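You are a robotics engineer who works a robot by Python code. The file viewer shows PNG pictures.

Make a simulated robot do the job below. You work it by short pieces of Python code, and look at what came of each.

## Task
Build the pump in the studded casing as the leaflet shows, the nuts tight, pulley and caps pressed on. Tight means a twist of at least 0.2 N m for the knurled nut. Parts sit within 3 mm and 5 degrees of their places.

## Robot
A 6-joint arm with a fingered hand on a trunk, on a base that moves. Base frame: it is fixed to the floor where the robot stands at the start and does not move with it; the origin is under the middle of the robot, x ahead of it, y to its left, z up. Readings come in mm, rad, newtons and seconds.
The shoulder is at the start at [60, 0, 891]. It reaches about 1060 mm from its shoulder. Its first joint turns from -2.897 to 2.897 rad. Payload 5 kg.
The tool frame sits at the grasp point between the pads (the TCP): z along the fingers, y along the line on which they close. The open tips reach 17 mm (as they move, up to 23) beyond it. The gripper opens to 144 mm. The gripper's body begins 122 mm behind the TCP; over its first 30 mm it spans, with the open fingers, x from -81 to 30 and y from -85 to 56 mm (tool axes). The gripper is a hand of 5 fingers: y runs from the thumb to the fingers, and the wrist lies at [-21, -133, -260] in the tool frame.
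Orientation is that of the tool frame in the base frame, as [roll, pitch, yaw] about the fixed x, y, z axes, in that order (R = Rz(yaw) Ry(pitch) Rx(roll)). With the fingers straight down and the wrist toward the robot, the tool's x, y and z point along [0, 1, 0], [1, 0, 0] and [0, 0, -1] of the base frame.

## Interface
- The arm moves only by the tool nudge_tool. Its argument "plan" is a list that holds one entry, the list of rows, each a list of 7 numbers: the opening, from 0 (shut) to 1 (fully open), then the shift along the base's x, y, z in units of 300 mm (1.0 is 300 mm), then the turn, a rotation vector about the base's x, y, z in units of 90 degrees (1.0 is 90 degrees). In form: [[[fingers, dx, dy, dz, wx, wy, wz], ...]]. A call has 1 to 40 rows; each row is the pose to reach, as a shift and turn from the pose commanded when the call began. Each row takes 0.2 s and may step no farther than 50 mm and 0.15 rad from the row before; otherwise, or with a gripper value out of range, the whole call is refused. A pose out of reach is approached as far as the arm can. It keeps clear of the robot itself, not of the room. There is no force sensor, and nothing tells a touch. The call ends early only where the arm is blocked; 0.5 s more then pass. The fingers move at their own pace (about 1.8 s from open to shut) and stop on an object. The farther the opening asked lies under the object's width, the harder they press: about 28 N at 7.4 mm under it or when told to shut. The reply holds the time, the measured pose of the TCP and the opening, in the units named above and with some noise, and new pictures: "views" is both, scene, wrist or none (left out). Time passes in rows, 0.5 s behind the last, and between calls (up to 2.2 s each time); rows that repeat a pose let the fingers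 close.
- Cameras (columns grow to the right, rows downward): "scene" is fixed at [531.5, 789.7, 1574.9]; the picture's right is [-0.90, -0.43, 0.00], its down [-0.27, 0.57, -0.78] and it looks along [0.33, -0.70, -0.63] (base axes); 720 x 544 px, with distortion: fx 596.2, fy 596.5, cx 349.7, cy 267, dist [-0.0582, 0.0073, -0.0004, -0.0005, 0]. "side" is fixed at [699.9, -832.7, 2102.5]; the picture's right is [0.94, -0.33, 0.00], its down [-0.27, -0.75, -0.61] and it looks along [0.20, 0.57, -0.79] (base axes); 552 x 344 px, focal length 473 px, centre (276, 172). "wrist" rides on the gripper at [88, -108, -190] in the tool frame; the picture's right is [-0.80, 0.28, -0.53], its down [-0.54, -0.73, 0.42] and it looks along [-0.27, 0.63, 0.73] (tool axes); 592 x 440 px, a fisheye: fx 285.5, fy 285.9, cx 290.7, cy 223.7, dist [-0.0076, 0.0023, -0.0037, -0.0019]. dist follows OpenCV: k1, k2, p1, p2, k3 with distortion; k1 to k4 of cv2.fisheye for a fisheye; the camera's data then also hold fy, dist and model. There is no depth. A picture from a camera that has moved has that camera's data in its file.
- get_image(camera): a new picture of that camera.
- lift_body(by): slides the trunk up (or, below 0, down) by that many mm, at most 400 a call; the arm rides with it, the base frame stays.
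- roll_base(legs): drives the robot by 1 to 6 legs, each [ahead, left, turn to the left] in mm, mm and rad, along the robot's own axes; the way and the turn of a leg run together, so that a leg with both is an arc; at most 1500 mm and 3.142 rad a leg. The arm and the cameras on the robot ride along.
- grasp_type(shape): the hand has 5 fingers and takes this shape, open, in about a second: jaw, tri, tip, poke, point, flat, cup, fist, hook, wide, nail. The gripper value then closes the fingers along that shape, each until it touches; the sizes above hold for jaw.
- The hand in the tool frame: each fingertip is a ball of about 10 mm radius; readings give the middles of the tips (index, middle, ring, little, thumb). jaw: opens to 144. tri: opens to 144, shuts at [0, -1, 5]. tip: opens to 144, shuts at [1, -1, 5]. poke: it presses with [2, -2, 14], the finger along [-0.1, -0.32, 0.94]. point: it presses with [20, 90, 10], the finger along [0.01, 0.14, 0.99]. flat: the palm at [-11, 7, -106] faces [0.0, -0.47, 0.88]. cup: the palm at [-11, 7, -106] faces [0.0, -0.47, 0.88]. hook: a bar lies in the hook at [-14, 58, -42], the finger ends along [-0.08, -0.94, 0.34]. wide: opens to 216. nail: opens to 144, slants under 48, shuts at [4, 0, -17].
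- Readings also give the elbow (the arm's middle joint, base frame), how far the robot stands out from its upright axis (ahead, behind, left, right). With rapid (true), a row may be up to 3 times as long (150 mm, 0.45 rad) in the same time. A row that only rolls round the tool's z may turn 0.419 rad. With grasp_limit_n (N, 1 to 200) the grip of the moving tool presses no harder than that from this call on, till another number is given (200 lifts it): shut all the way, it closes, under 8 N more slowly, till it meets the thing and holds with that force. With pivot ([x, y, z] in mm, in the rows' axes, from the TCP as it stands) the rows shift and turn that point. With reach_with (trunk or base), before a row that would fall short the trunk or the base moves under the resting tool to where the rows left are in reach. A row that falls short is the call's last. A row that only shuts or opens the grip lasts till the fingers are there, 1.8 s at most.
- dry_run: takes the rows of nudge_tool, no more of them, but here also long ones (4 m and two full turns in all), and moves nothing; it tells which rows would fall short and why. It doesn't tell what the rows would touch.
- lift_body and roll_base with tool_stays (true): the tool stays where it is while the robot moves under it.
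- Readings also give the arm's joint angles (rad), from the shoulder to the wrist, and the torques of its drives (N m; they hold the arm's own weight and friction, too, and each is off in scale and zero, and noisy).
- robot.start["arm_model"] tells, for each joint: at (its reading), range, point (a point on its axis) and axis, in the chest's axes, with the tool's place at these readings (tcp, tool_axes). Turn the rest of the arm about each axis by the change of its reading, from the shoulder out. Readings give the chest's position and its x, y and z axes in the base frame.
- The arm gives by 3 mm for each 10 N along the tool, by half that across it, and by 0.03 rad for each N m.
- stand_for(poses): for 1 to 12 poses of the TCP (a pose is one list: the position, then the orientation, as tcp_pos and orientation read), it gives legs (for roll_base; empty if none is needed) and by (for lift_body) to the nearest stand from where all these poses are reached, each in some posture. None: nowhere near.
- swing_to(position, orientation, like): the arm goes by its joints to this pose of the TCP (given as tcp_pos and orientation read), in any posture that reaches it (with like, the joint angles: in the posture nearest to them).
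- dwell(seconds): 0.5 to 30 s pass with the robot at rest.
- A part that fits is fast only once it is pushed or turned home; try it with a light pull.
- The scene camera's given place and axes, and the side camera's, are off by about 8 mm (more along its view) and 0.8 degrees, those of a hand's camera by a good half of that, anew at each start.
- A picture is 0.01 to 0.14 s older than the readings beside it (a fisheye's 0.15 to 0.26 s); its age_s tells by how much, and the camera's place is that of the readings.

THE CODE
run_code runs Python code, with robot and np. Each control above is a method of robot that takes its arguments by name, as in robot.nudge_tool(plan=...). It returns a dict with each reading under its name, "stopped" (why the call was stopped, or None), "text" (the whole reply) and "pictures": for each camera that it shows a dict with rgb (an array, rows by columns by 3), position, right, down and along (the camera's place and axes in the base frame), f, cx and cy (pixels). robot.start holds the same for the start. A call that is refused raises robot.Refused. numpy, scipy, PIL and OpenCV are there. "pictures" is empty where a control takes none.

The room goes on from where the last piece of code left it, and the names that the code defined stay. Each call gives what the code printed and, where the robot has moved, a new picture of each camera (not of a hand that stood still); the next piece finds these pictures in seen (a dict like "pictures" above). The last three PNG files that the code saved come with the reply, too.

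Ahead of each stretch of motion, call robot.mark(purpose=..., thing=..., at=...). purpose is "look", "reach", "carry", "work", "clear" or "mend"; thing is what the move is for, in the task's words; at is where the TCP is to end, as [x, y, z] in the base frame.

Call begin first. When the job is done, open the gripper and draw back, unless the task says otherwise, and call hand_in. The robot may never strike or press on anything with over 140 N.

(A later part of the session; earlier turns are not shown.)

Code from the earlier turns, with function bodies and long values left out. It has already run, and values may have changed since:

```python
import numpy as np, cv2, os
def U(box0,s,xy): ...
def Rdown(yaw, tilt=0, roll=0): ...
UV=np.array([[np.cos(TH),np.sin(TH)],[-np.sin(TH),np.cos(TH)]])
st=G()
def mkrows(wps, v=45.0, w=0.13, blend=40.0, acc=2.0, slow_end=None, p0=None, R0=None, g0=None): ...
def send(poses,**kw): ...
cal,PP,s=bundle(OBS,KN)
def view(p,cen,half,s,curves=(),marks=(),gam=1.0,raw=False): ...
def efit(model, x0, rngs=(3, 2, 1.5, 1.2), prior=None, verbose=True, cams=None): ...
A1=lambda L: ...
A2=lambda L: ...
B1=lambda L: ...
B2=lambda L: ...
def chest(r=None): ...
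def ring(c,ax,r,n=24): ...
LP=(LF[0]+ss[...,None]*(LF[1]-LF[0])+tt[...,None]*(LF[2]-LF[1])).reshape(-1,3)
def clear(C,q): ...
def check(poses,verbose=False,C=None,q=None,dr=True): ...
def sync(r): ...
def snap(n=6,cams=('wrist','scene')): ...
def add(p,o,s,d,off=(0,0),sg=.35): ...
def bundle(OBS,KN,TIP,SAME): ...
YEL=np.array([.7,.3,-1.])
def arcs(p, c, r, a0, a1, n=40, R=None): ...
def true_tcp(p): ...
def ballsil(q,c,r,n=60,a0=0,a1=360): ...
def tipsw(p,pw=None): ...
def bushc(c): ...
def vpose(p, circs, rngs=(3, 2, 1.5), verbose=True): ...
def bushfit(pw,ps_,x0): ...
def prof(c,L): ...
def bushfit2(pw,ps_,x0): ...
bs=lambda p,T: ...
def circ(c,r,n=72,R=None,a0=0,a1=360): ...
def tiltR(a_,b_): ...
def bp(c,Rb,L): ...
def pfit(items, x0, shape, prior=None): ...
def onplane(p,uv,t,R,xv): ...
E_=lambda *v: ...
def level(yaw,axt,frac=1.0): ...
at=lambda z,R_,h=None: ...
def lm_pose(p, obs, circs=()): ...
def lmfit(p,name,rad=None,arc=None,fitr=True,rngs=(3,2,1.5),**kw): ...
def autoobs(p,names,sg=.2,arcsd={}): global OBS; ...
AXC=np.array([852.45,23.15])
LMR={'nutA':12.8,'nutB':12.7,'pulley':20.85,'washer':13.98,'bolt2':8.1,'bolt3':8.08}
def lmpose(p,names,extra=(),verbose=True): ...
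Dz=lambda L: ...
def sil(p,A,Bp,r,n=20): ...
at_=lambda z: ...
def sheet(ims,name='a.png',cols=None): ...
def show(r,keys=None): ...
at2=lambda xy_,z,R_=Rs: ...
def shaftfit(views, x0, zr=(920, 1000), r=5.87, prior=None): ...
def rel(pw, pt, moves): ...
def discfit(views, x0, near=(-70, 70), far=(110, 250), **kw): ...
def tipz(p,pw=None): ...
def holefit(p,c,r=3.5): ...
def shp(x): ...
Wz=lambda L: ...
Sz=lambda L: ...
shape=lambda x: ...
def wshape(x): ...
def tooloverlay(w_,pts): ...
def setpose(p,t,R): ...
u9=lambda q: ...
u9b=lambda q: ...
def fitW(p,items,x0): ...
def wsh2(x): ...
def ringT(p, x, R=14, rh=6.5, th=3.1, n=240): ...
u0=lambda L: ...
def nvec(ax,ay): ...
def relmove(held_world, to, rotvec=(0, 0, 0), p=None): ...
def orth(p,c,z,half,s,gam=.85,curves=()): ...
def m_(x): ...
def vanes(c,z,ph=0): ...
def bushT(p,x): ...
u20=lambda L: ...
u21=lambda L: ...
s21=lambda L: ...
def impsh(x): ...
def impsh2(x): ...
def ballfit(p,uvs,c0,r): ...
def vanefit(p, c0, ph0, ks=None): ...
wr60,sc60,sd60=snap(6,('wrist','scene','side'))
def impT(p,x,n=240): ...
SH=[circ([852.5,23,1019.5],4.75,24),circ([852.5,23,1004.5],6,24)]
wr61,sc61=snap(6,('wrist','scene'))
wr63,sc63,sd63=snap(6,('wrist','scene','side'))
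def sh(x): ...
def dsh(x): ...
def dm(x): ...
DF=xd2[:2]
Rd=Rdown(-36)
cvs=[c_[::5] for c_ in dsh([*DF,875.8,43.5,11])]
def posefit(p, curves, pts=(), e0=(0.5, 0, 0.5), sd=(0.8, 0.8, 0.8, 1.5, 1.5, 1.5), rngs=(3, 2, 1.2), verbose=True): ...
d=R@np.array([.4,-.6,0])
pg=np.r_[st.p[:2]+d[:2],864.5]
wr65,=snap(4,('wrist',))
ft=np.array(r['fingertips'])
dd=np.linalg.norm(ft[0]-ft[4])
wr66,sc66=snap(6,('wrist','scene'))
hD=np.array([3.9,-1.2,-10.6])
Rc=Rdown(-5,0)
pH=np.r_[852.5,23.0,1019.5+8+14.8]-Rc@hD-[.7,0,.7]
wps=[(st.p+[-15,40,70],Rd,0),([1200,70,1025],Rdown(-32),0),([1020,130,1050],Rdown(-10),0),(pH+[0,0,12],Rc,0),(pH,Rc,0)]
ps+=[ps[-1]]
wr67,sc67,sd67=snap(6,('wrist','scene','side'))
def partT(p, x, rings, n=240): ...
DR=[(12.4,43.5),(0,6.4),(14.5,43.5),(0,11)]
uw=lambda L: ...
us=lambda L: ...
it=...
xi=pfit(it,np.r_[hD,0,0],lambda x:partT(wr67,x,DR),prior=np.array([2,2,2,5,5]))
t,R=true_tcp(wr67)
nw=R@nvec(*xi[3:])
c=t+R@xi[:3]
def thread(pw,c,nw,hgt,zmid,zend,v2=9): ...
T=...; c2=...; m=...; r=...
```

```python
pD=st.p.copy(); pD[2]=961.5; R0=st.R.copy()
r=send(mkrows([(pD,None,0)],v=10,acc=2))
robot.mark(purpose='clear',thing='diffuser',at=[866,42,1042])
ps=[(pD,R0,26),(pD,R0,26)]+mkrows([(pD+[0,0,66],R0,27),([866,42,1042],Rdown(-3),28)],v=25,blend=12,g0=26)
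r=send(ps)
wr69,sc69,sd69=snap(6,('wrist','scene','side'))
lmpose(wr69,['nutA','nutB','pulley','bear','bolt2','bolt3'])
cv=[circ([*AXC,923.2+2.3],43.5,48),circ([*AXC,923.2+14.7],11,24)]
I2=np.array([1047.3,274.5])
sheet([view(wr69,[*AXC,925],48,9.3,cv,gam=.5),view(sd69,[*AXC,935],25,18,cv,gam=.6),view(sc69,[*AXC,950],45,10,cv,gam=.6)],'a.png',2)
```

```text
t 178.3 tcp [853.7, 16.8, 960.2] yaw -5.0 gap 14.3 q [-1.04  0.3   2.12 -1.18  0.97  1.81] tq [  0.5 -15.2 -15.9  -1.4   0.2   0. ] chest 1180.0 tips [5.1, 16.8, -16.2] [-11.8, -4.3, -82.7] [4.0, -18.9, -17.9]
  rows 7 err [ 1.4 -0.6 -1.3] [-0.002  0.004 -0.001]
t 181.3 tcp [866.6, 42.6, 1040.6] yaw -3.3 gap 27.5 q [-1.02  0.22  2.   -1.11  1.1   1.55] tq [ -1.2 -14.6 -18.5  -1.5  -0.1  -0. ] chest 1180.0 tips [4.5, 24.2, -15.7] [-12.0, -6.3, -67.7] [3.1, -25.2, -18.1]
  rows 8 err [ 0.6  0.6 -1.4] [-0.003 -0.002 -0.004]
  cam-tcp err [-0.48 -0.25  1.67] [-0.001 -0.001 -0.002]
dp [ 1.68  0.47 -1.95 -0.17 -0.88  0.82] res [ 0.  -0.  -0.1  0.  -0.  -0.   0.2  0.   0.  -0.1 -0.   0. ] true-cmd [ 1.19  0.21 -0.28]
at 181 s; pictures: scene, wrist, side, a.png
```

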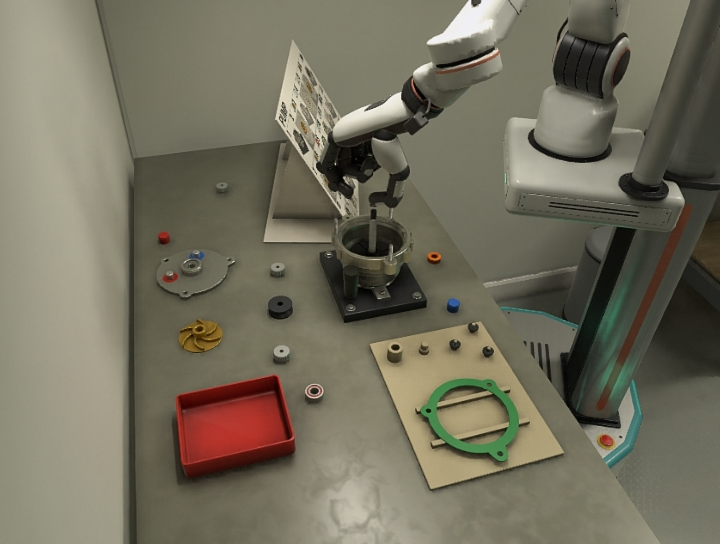

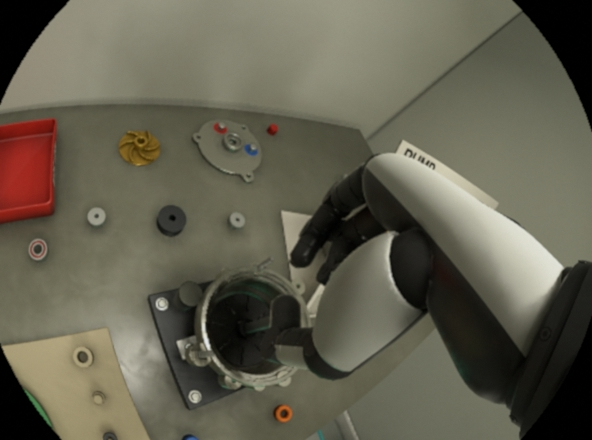

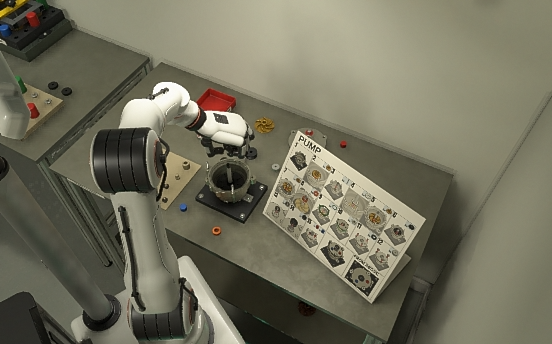

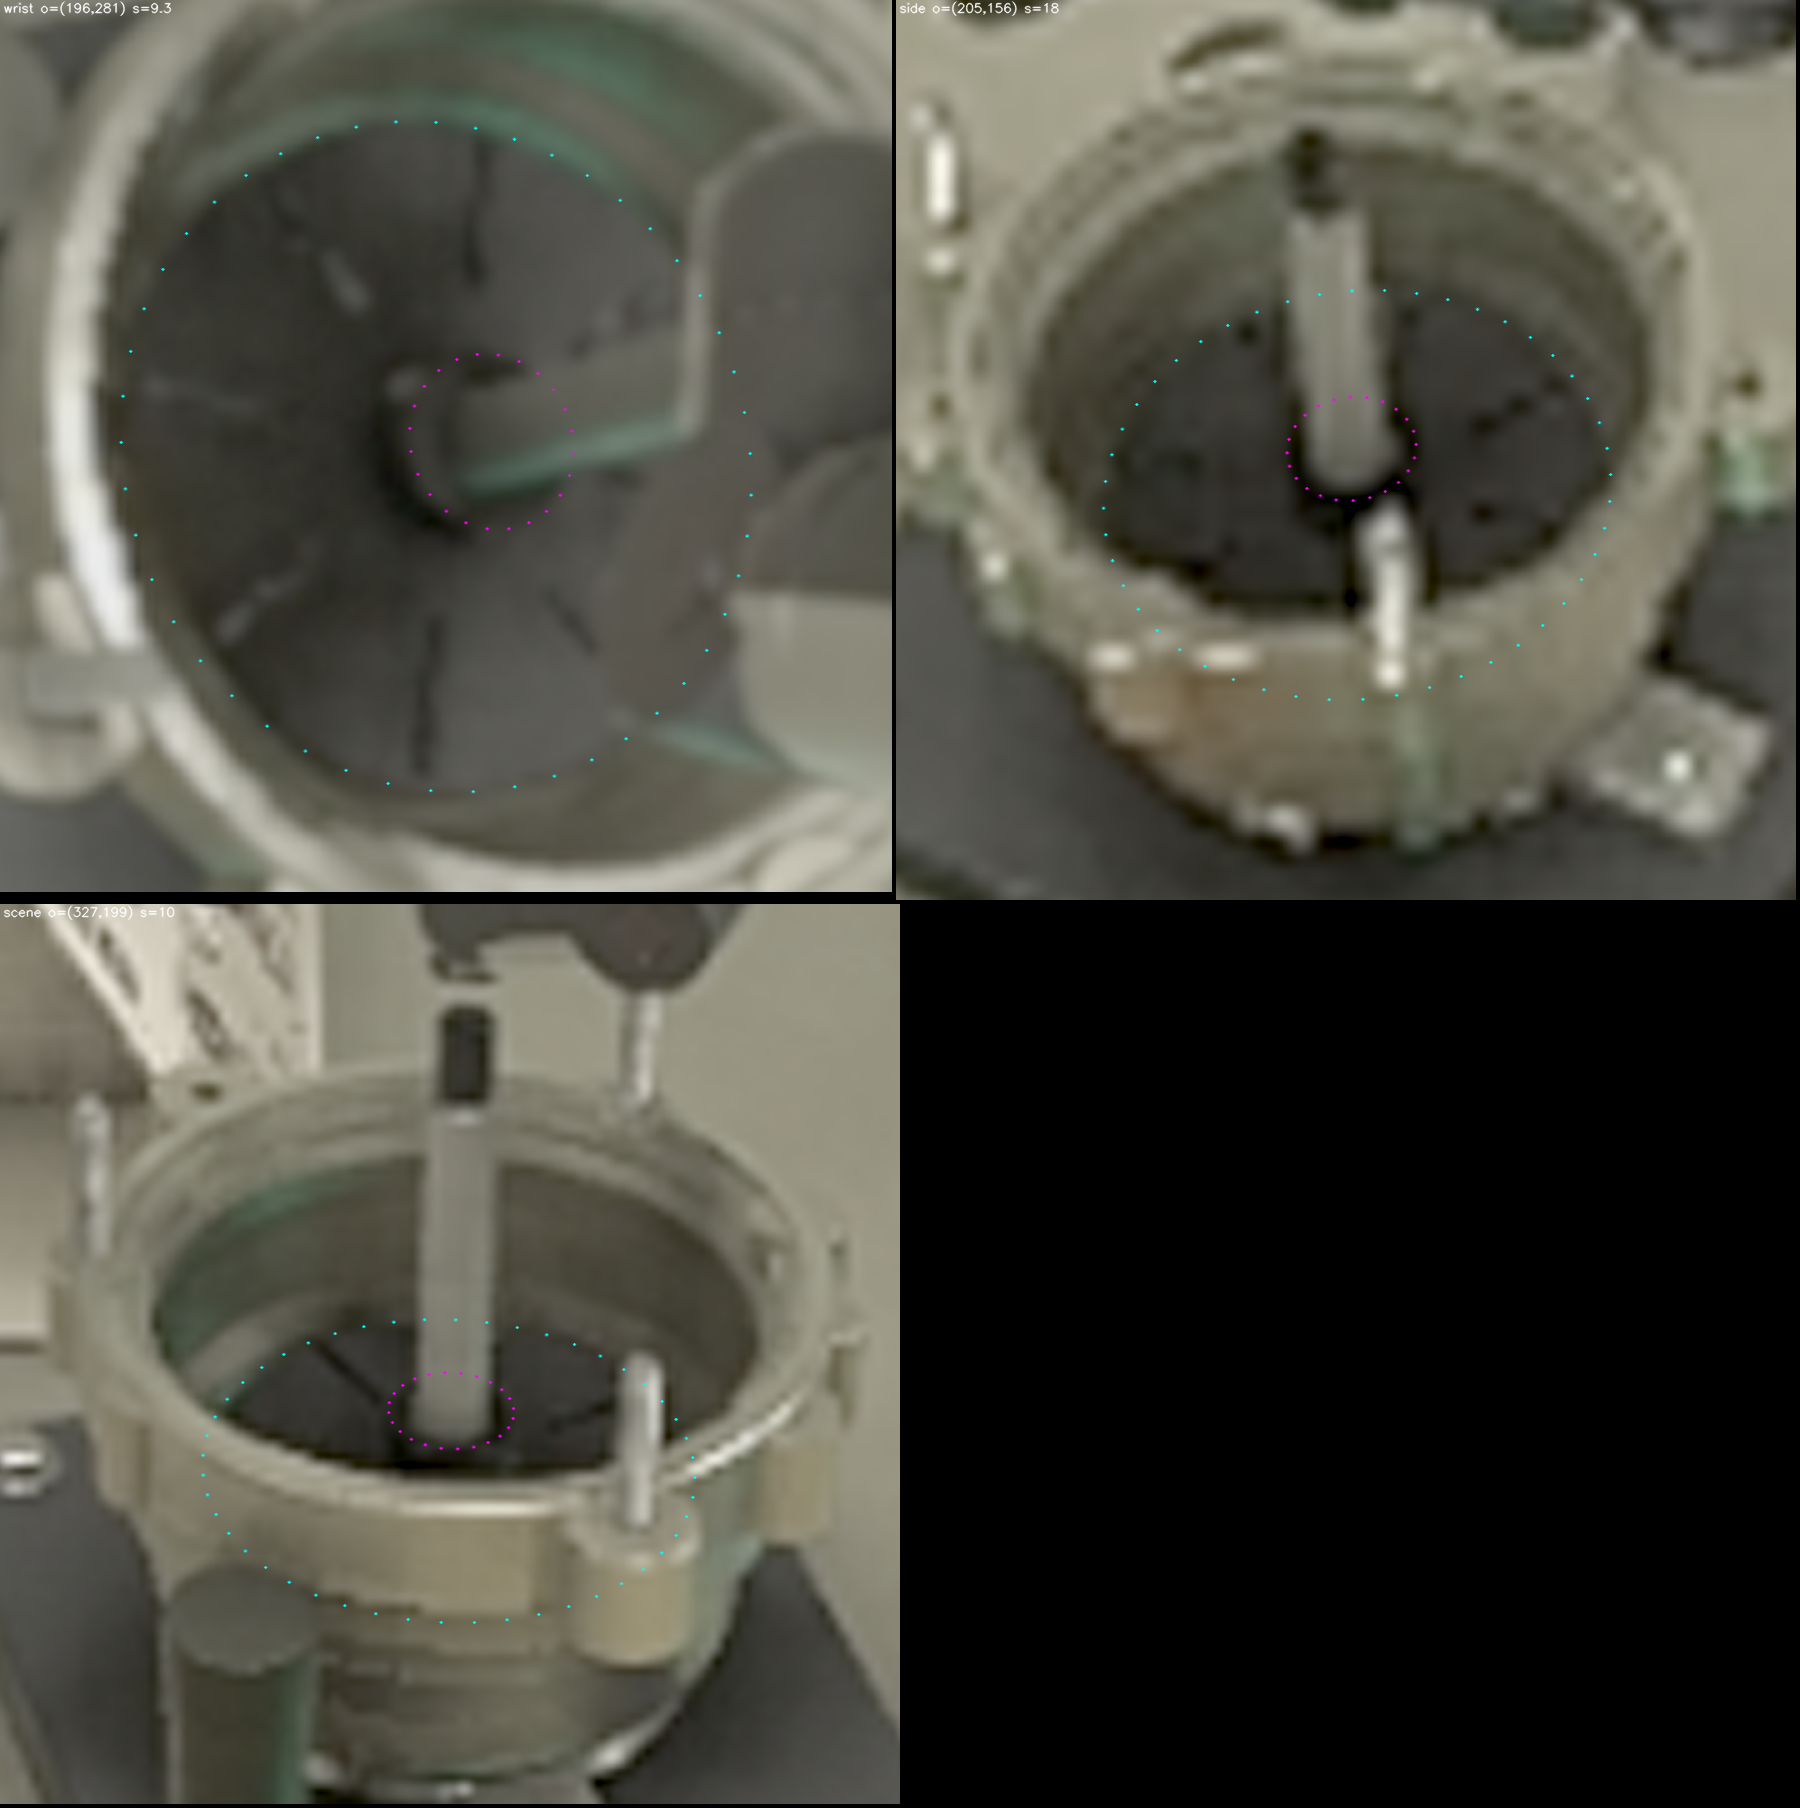

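```python
def im2(x):
    L=[]
    for p in (wr60,wr61,wr63,wr67,wr69,sc69):
        L+=[dict(p=p,P=arcs(p,[x[0],x[1],861.5],x[2],-75,75,40),wv=YEL),dict(p=p,P=arcs(p,[x[0],x[1],863.2],x[2],100,260,40),wv=YEL,w=.5)]
    return L
x=efit(im2,[*I2,36],(2,1.5,1)); I2=x[:2]
Ri=Rdown(25); tgI=np.r_[I2,879.7]-Ri@[3.3,-.7,-11.0]-[.5,0,.5]
ps=mkrows([([1000,210,1000],Rdown(18),28),(tgI+[0,0,40],Ri,28),(tgI+[0,0,14],Ri,28)],v=45,blend=[70,25],slow_end=(5,10)); ps+=[ps[-1]]
q=check(ps+[(tgI,Ri,28)]); print('PIP wall',1072-UV[0]@(tgI+Ri@[12,85,-45])[:2])
robot.mark(purpose='reach',thing='second impeller',at=tgI.round(0).tolist())
r=send(ps)
wr70,sc70=snap(6,('wrist','scene'))
p=wr70
cur=[(arcs(p,[*I2,861.5],x[2],-85,25,30),dict(wv=YEL)),(arcs(p,[*I2,863.2],x[2],-140,-95,12),dict(wv=YEL)),(arcs(p,[*I2,863.2],x[2],115,150,12),dict(wv=YEL))]
t,R=posefit(p,cur); hb_=R.T@(np.r_[I2,879.7]-t); print('hub in tool',hb_); T=tipz(wr70)
cv=[circ([*I2,879.6],10.9,36),circ([*I2,879.6],6.4,24)]+[c_[0] for c_ in cur]
sheet([view(wr70,[*I2,875],52,8.5,cv,marks=[T[0],T[4]],gam=.7),view(sc70,[*I2,882],32,14,cv[:2]+[circ([*I2,862.5],36,60)],marks=[T[0],T[4]],gam=.7)],'a.png',2)
```

```text
fit [1047.53  273.92   35.38] +- [0.04 0.04 0.03] n [40, 35, 40, 35, 40, 36, 40, 36, 40, 35, 40, 36] med 0.069
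n 14 min clear [174  88  32] max dq 0.14 min|q6| 0.68 q end [-0.81  1.08  0.    1.05 -0.88  0.68  0.97]
every row is in reach
PIP wall 17.312565536169814
t 184.5 tcp [1050.3, 271.7, 881.8] yaw 25.0 gap 27.5 q [-0.81  1.05  1.06 -0.86  0.69  0.95] tq [ -0.1 -27.1 -20.9  -1.   -0.8   0. ] chest 1180.2 tips [4.5, 24.2, -15.7] [-12.0, -6.3, -67.7] [3.1, -25.2, -18.1]
  rows 13 err [ 1.2  0.5 -0.4] [-0.001 -0.001  0.001]
  cam-tcp err [ 0.42 -0.15 -0.29] [0.001 0.    0.004]
dp [ 1.75  0.5  -2.9  -0.05  0.04 -0.  ] true-cmd [ 2.17  0.34 -3.19] n [30, 12, 8] med 0.34
hub in tool [ 3.704 -2.347 -0.692]
tips [[1071.2, 285.9, 894.7], [1050.6, 258.0, 946.7], [1027.1, 263.6, 897.1]]
at 185 s; pictures: scene, wrist, side, a.png
```

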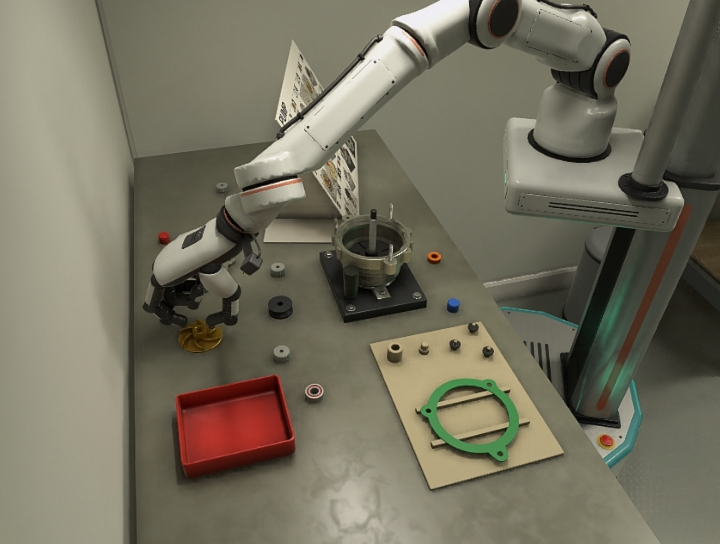

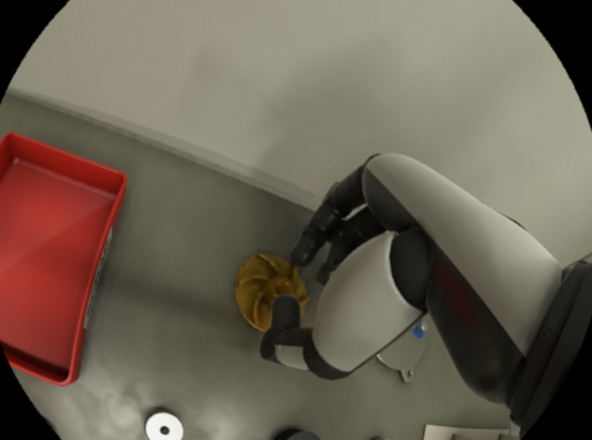

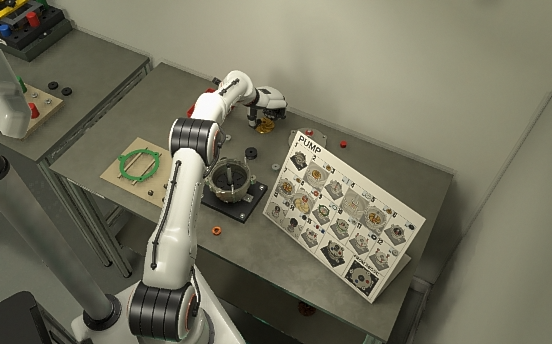

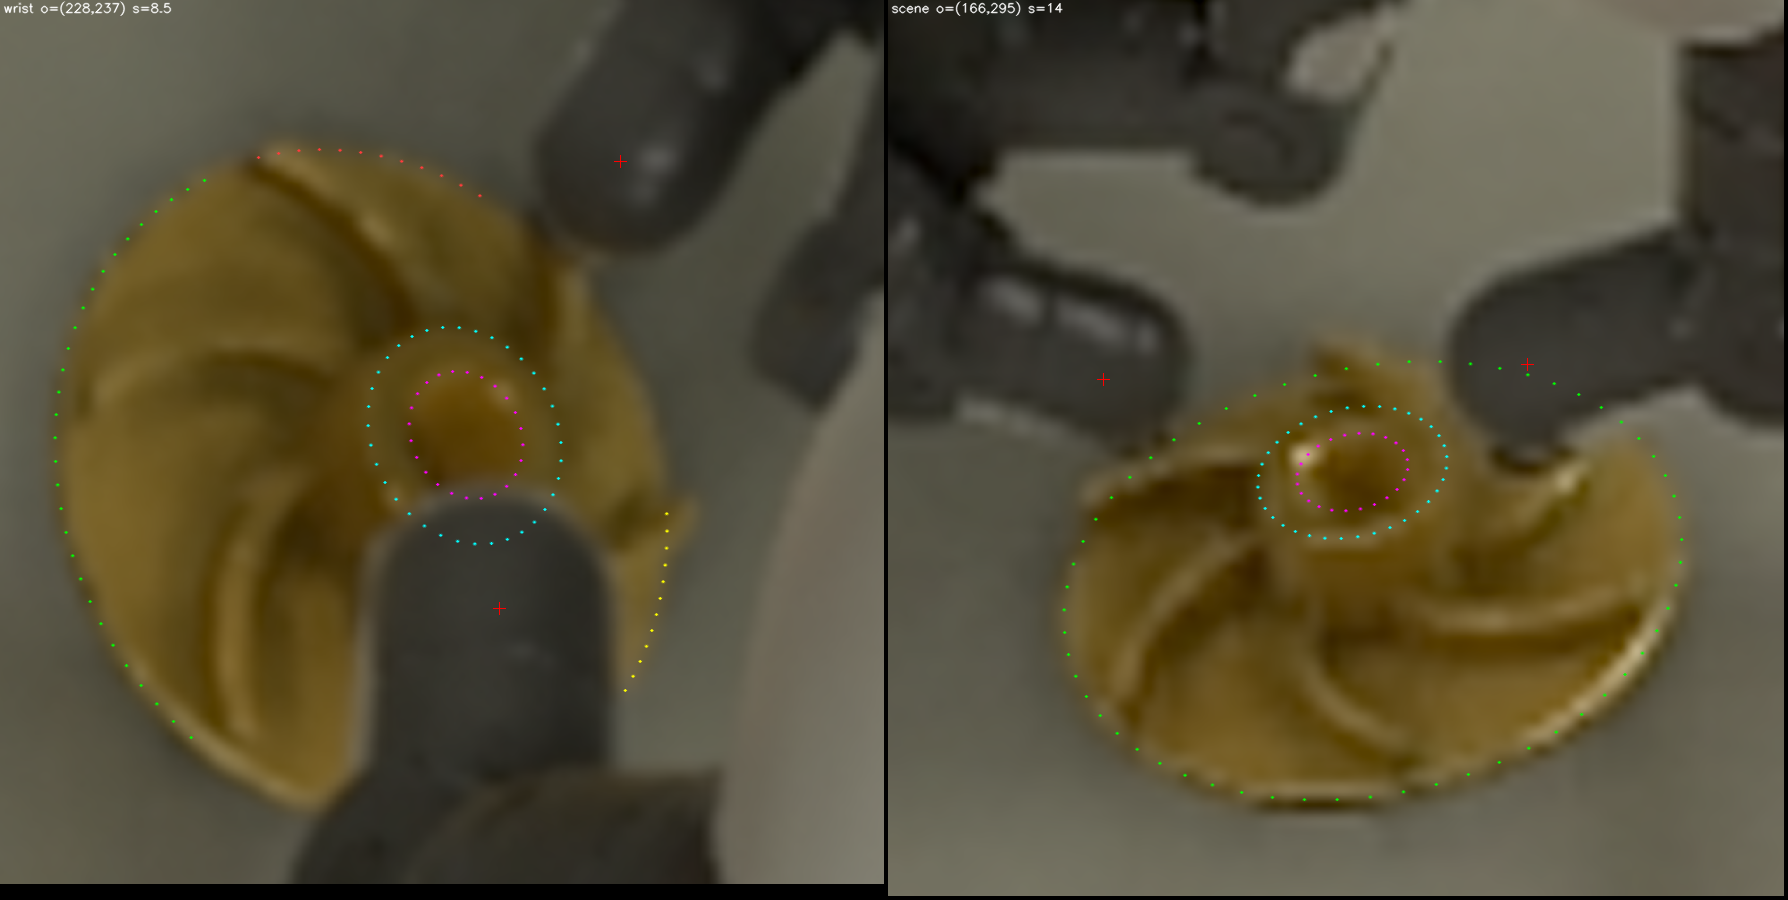

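```python
uvA,_=lmfit(wr70,'nutA',rad=LMR.get('nutA'))
cur=[(arcs(p,[*I2,861.5],35.9,-85,25,30),dict(wv=YEL)),(arcs(p,[*I2,863.2],35.9,-140,-105,10),dict(wv=YEL)),(arcs(p,[*I2,863.2],35.9,115,140,8),dict(wv=YEL))]
t,R=posefit(wr70,cur,[(PP['nutA'],uvA)],e0=(.6,0,-.3),sd=(.8,.8,.3,1.5,1.5,1.5)); hb_=R.T@(np.r_[I2,879.7]-t); print('hub in tool',hb_)
def pinch_hub(R,hb_,limit=20,want=(3.3,-.7,-11.2),what='',lift=True):
    d=R@(hb_-np.array(want)); pg=st.p+d; Rr=st.R.copy()
    ps=mkrows([(pg,Rr,27)],v=6,acc=1)+[(pg,Rr,22)]+[(pg,Rr,0)]*5
    r=send(ps,grasp_limit_n=limit)
    w0,=snap(3,('wrist',)); ft=np.array(r['fingertips']); dd=np.linalg.norm(ft[0]-ft[4]); print('d',dd)
    return w0,dd,pg
if np.abs(hb_[:2]-[3.3,-.7]).max()<1.6 and 1<hb_[2]<4:
    wr71,dd,pg=pinch_hub(R,hb_)
    if 30<dd<38:
        robot.mark(purpose='carry',thing='second impeller',at=[852,23,1030])
        r=send([(pg+[0,0,z],Ri,0) for z in (1.5,4,7,9,9)])
    wr72,sc72=snap(6,('wrist','scene')); T=tipz(wr72); print(np.linalg.norm(T[0]-T[4]))
    sheet([view(wr71,(288,285),55,8,gam=.7),view(wr72,(288,285),55,8,gam=.7),view(sc72,[*I2,882],32,14,[circ([*I2,862.5],36,60)],gam=.7)],'a.png',2)
```

```text
dp [ 0.52  1.04 -0.79 -0.3  -0.32  0.05] true-cmd [ 0.95  0.89 -1.08] n [30, 10, 7] med 0.39
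hub in tool [ 2.688 -1.469  1.415]
t 188.0 tcp [1048.6, 270.9, 869.3] yaw 25.0 gap 14.4 q [-0.81  1.07  1.06 -0.88  0.68  0.97] tq [  0.3 -26.1 -19.2  -0.9  -0.6  -0.1] chest 1180.2 tips [4.7, 18.3, -16.0] [-12.5, -3.8, -79.6] [3.4, -18.2, -17.5]
  rows 10 err [-0.   0.6 -0.3] [-0.001 -0.001  0.001]
  cam-tcp err [0.84 1.14 0.85] [0.001 0.001 0.004]
d 36.55393275695517
t 189.3 tcp [1048.6, 271.0, 877.1] yaw 25.0 gap 12.2 q [-0.81  1.05  1.07 -0.87  0.68  0.96] tq [  0.5 -27.8 -22.   -1.   -0.8   0. ] chest 1180.2 tips [4.8, 17.1, -16.3] [-12.6, -3.0, -82.8] [1.8, -17.2, -17.5]
  rows 5 err [-0.   0.7 -1.5] [-0.001 -0.001  0.001]
  cam-tcp err [-0.62  0.68 -0.52] [0.001 0.001 0.005]
tips [[1061.4, 282.7, 894.4], [1050.8, 258.3, 960.8], [1031.7, 265.3, 895.6]]
34.451850458284554
at 189 s; pictures: scene, wrist, side, a.png
```

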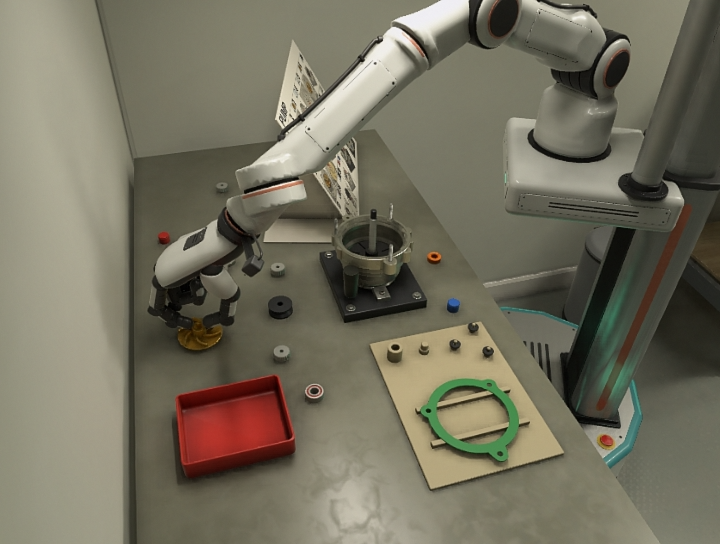

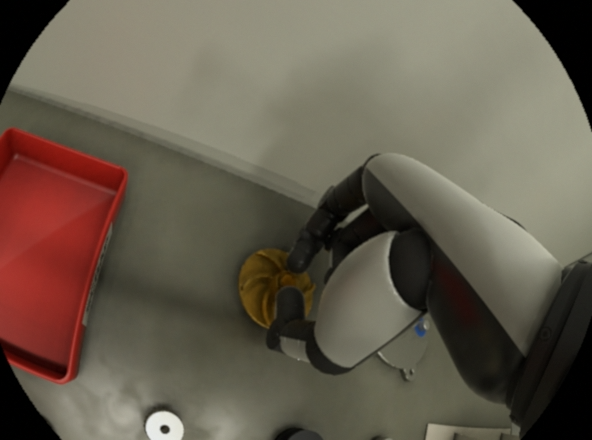

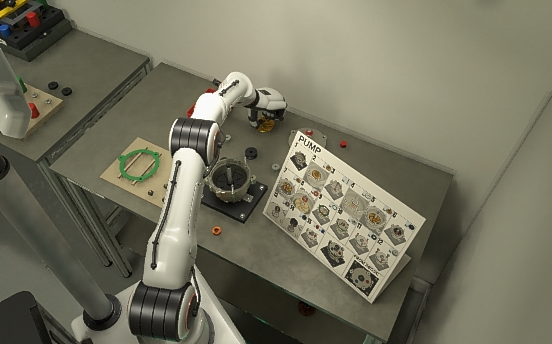

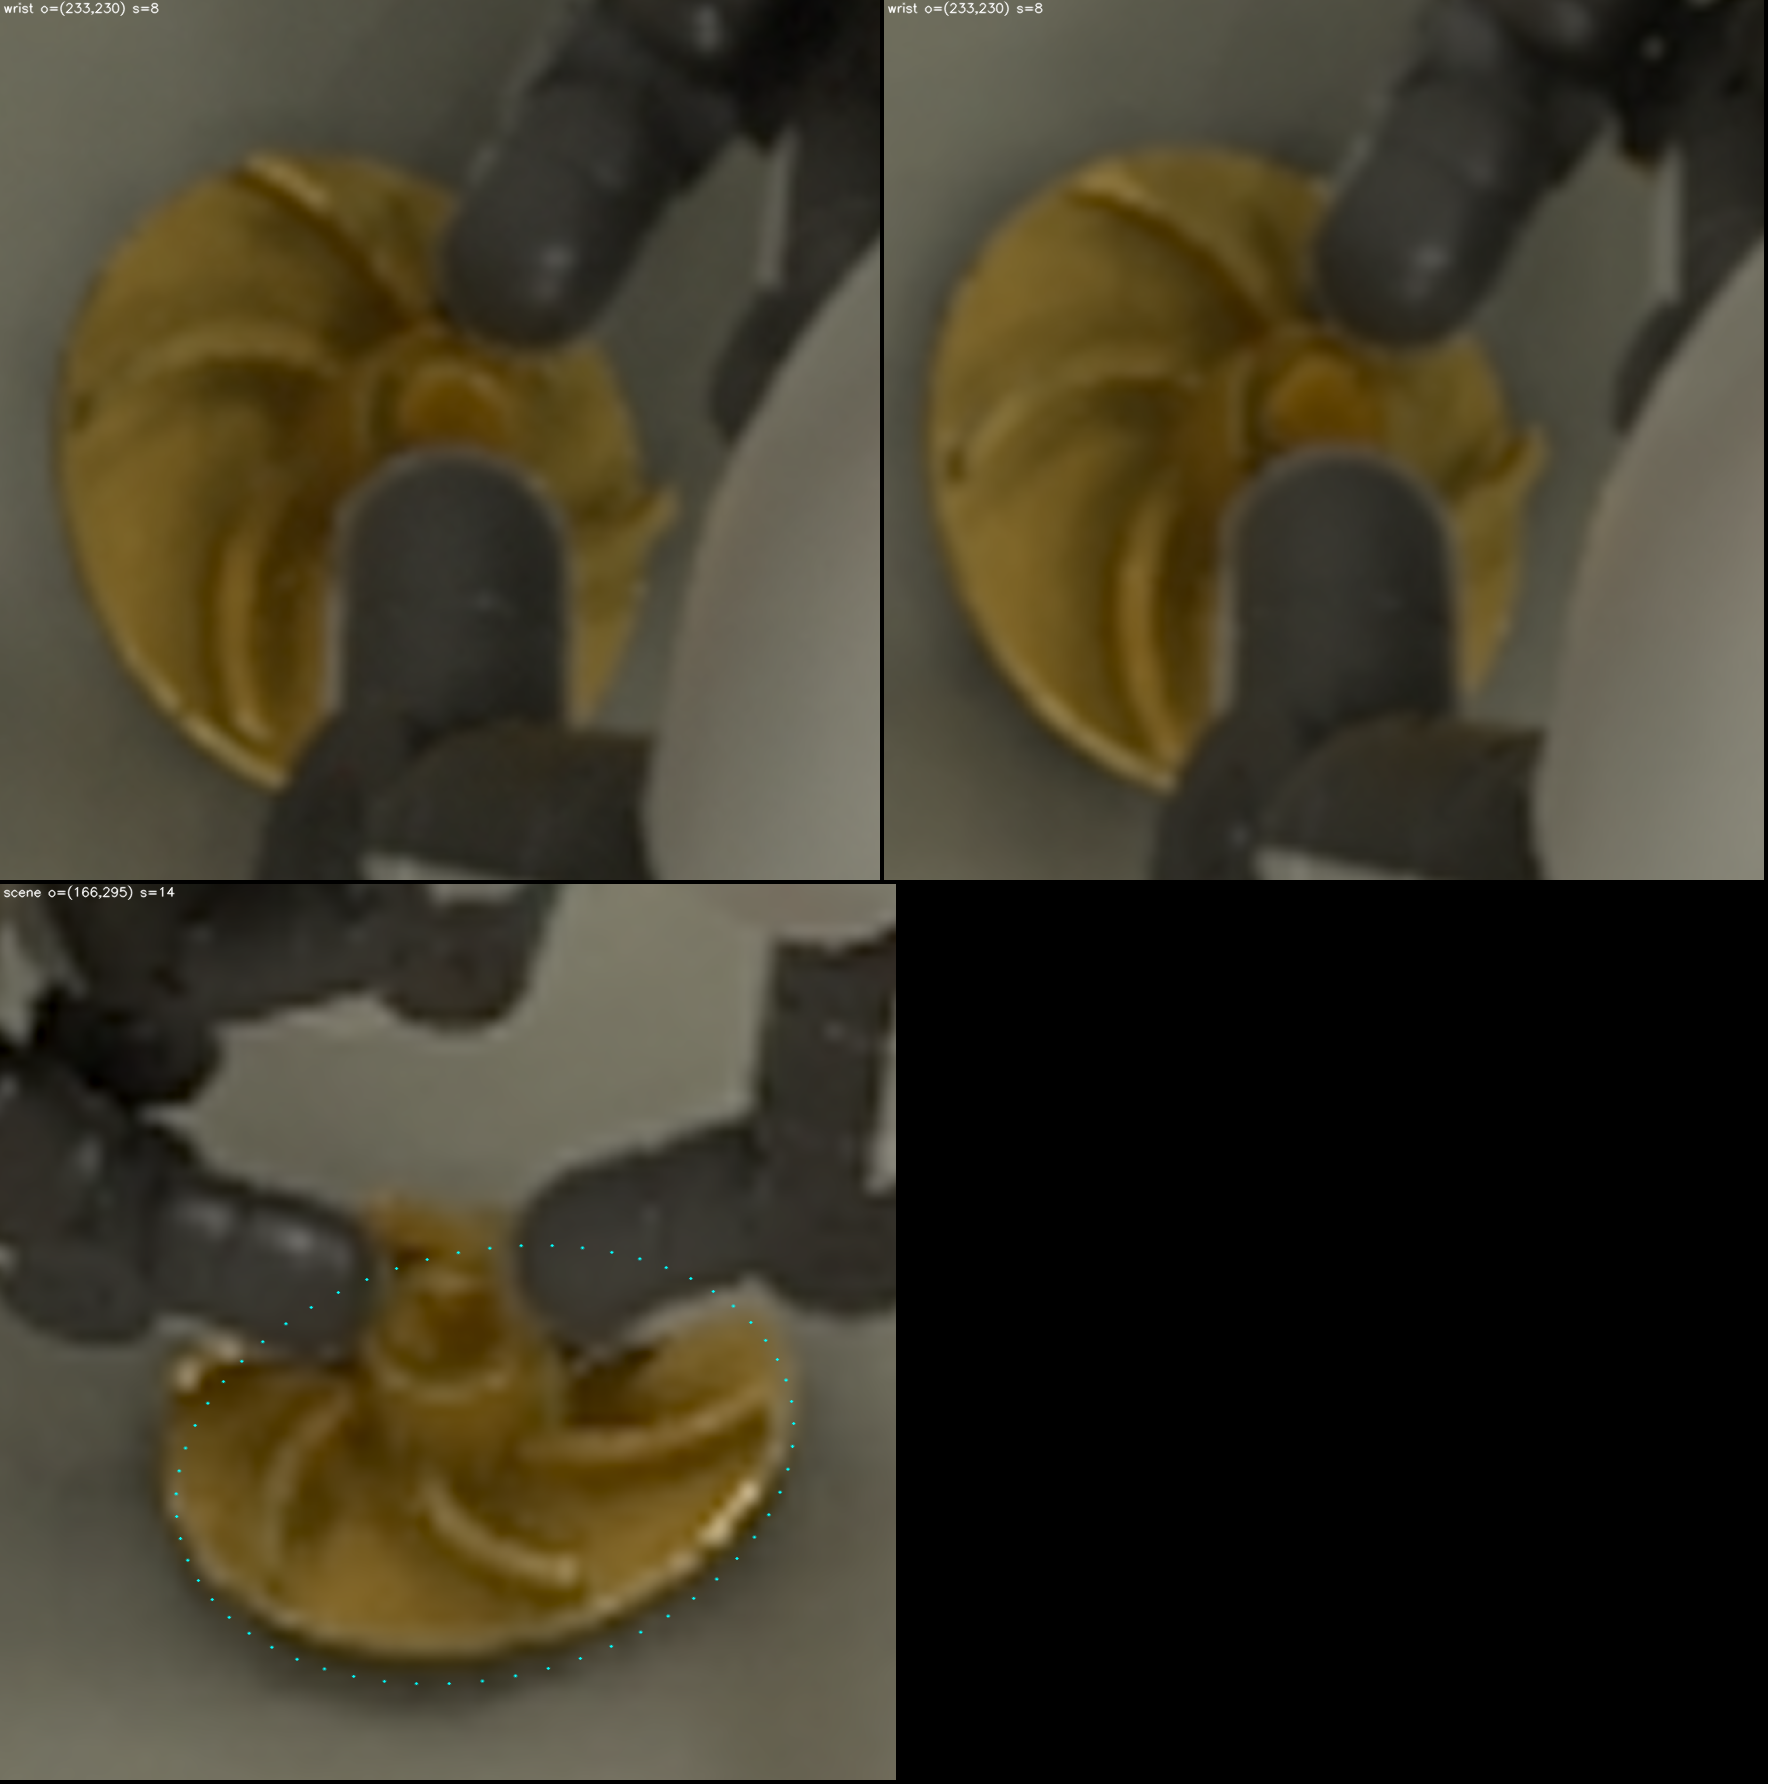

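```python
hI=np.array([4.4,-1.0,-10.3]); Rc=Rdown(-5,0)
pH=np.r_[852.5,23.0,1019.5+8+18.5]-Rc@hI-[.8,0,.7]
ps=mkrows([(st.p+[-15,-20,70],Rdown(23),0),([945,140,1052],Rdown(8),0),(pH+[0,0,10],Rc,0),(pH,Rc,0)],v=32,acc=3,blend=[45,70,9],slow_end=(10,6)); ps+=[ps[-1]]
q=check(ps)
robot.mark(purpose='carry',thing='second impeller',at=pH.round(0).tolist())
r=send(ps)
wr73,sc73=snap(6,('wrist','scene'))
lmpose(wr73,['nutA','nutB','pulley','bear','bolt2','bolt3'])
T=tipz(wr73); print(np.linalg.norm(T[0]-T[4])); m=(T[0]+T[4])/2-[0,0,12]
c2=[c_[::4] for c_ in impT(wr73,np.r_[hI,0,0])]+SH
sheet([view(wr73,m,52,8.5,gam=.8),view(sc73,m,32,14,gam=.8),view(wr73,m,52,8.5,c2,gam=.8),view(sc73,m,32,14,c2,gam=.8)],'a.png',2)
```

```text
n 20 min clear [178  89  35] max dq 0.09 min|q6| 0.69 q end [-1.04  0.17  0.    2.08 -1.12  1.11  1.61]
every row is in reach
t 194.0 tcp [853.5, 18.4, 1036.0] yaw -5.2 gap 12.7 q [-1.04  0.17  2.08 -1.11  1.12  1.6 ] tq [  0.5 -14.2 -18.9  -1.7  -0.1  -0. ] chest 1180.5 tips [5.0, 17.1, -15.6] [-12.2, -3.9, -84.1] [2.6, -17.1, -17.6]
  rows 20 err [ 1.2 -0.1  1. ] [-0.002  0.002 -0.004]
  cam-tcp err [-1.44 -1.01  1.73] [-0.001  0.004 -0.001]
dp [ 1.62  0.04 -0.07 -0.33 -1.35  1.61] res [-0.  -0.  -0.1 -0.  -0.1 -0.1  0.2  0.   0.1 -0.   0.   0. ] true-cmd [ 0.18 -0.96  1.66]
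tips [[870.0, 21.1, 1052.2], [847.7, 5.8, 1120.8], [835.7, 21.7, 1054.3]]
34.34239362653682
at 194 s; pictures: scene, wrist, side, a.png
```

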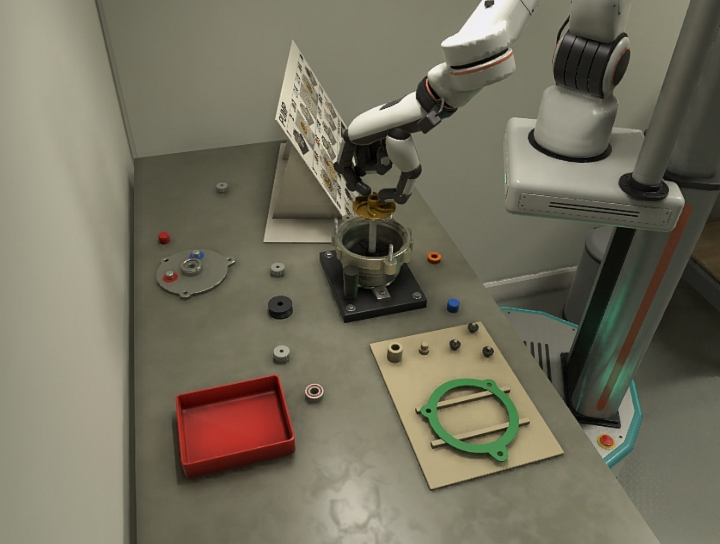

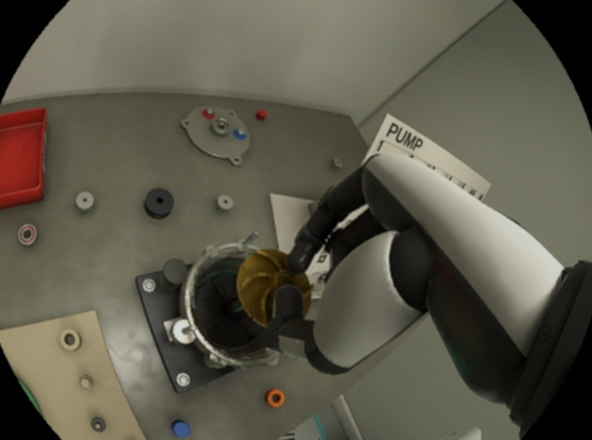

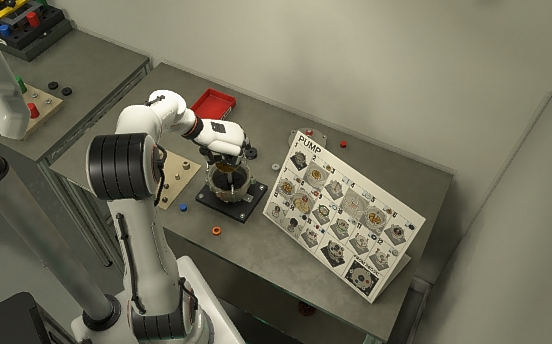

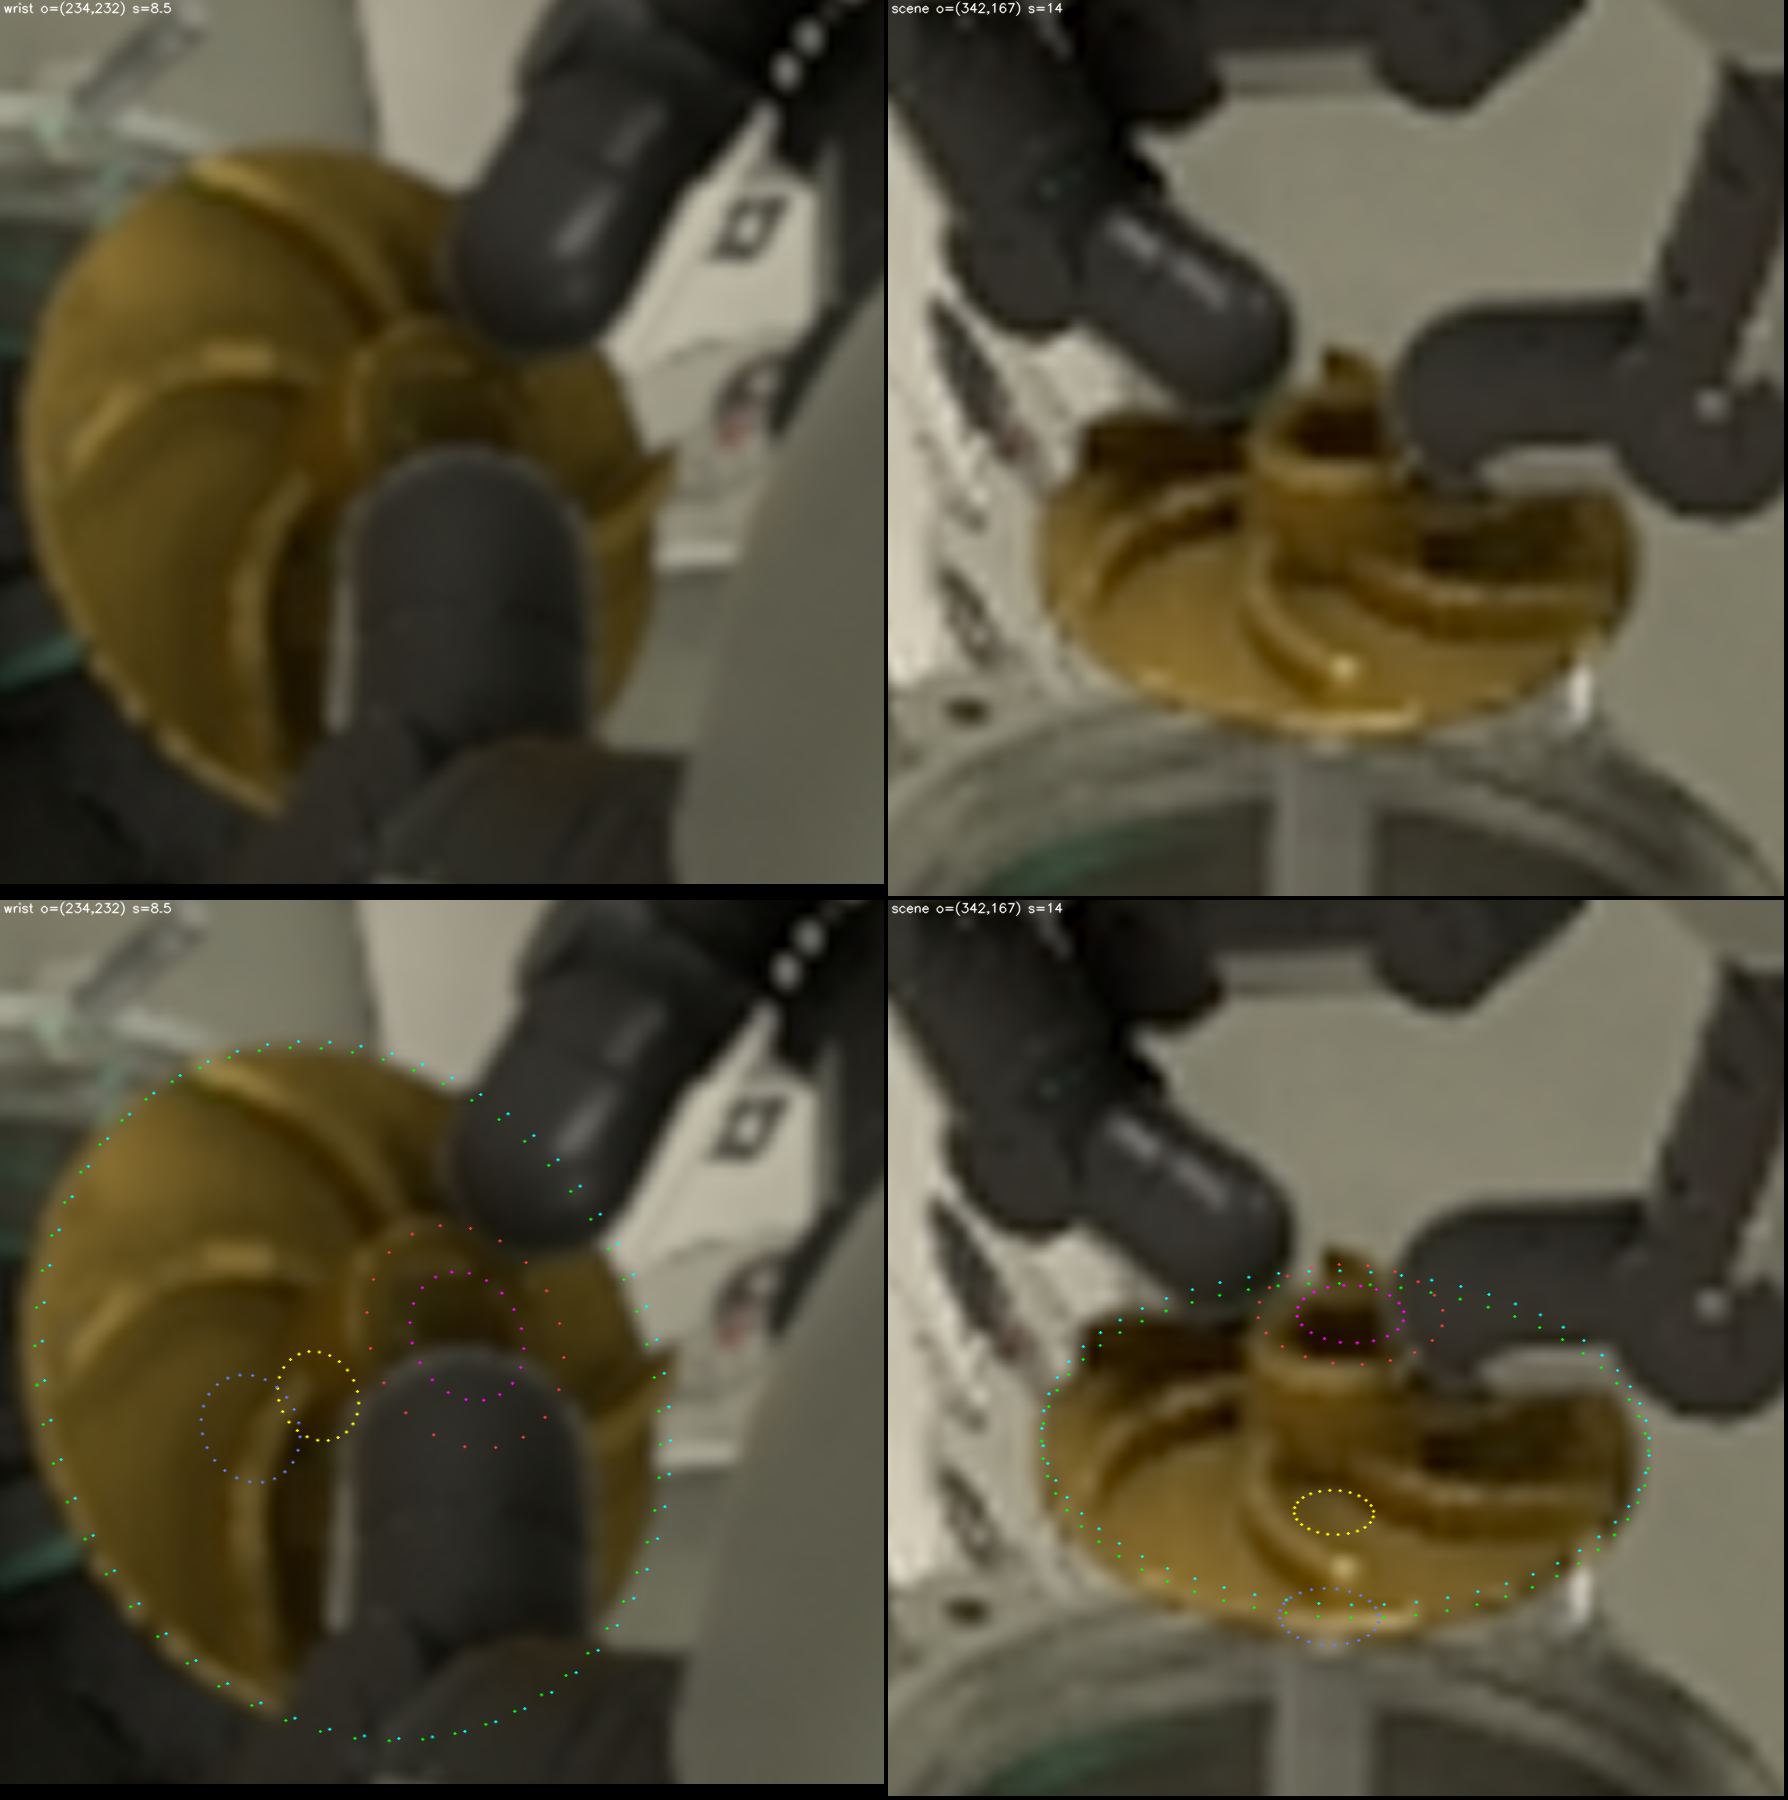

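```python
uw=lambda L:[U((234,232),8.5,q) for q in L]
us=lambda L:[U((342,167),14,(q[0]-888,q[1])) for q in L]
it=[(wr73,0,uw([(310,146),(420,172),(190,172),(620,370),(655,580),(625,690)])),
    (wr73,2,uw([(20,430),(45,315),(50,590),(130,715),(250,805)])),
    (wr73,3,uw([(352,400),(378,338),(425,318)])),
    (sc73,0,us([(1036,545),(1641,552),(1618,490)])),
    (sc73,2,us([(1090,660),(1190,718),(1340,746),(1470,728),(1595,655)])),
    (sc73,1,us([(1340,461),(1287,432),(1340,398)])),
    (sc73,3,us([(1340,488),(1250,435)]))]
xi=pfit(it,np.r_[hI,0,0],lambda x:impT(wr73,x),prior=np.array([2,2,2,5,5]))
print(xi)
t,R=true_tcp(wr73); nw=R@nvec(*xi[3:]); c=t+R@xi[:3]
print(t,c,nw,st.p)
import inspect
```

```text
pfit [ 5.27 -0.16 -7.86  1.61  0.61] res [-0.   0.1 -0.6  0.1 -0.3 -0.1  0.1  0.1  0.  -0.1  0.  -0.5  0.2  0.4 -0.1 -0.  -0.  -0.3  0.1  0.5  0.3 -0.3 -0.1 -0.1  0.3  0.2 -0.2  0.1  0.1  0.4  0.1
  0. ]
[ 5.267 -0.156 -7.859  1.61   0.606]
[ 852.491   17.567 1036.663] [ 852.808   22.835 1044.516] [0.015 0.028 0.999] [ 852.313   18.53  1035.   ]
at 194 s; pictures: none, as the robot has not moved
```

```python
robot.mark(purpose="carry",thing="second impeller",at=[852.3,18.5,962])
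r=thread(wr73,c,nw,18.4,998,963)
wr74,sc74=snap(3,('wrist','scene'))
lmpose(wr74,['nutA','nutB','pulley','bear','bolt2','bolt3'])
sheet([view(wr74,(290,270),60,7),view(sc74,(852,23,1000),35,12)],'a.png')
```

```text
t 196.2 tcp [854.6, 20.1, 1006.3] yaw -5.2 gap 12.0 q [-1.04  0.21  2.12 -1.16  1.03  1.74] tq [ -0.2 -14.8 -17.5  -1.6   0.1   0. ] chest 1180.5 tips [5.0, 17.1, -15.6] [-12.2, -3.9, -84.1] [4.4, -17.3, -18.1]
  rows 9 err [ 2.4  1.2 -0.4] [-0.002 -0.001 -0.003]
  cam-tcp err [-0.08 -0.35  0.55] [-0.002  0.001  0.001]
dp [ 0.8  -0.06  0.07 -0.23 -0.96  1.54] res [-0.1 -0.  -0.  -0.  -0.1 -0.1  0.2  0.   0.1 -0.   0.1  0. ] true-cmd [ 0.72 -0.41  0.62]
at 196 s; pictures: scene, wrist, side, a.png
```

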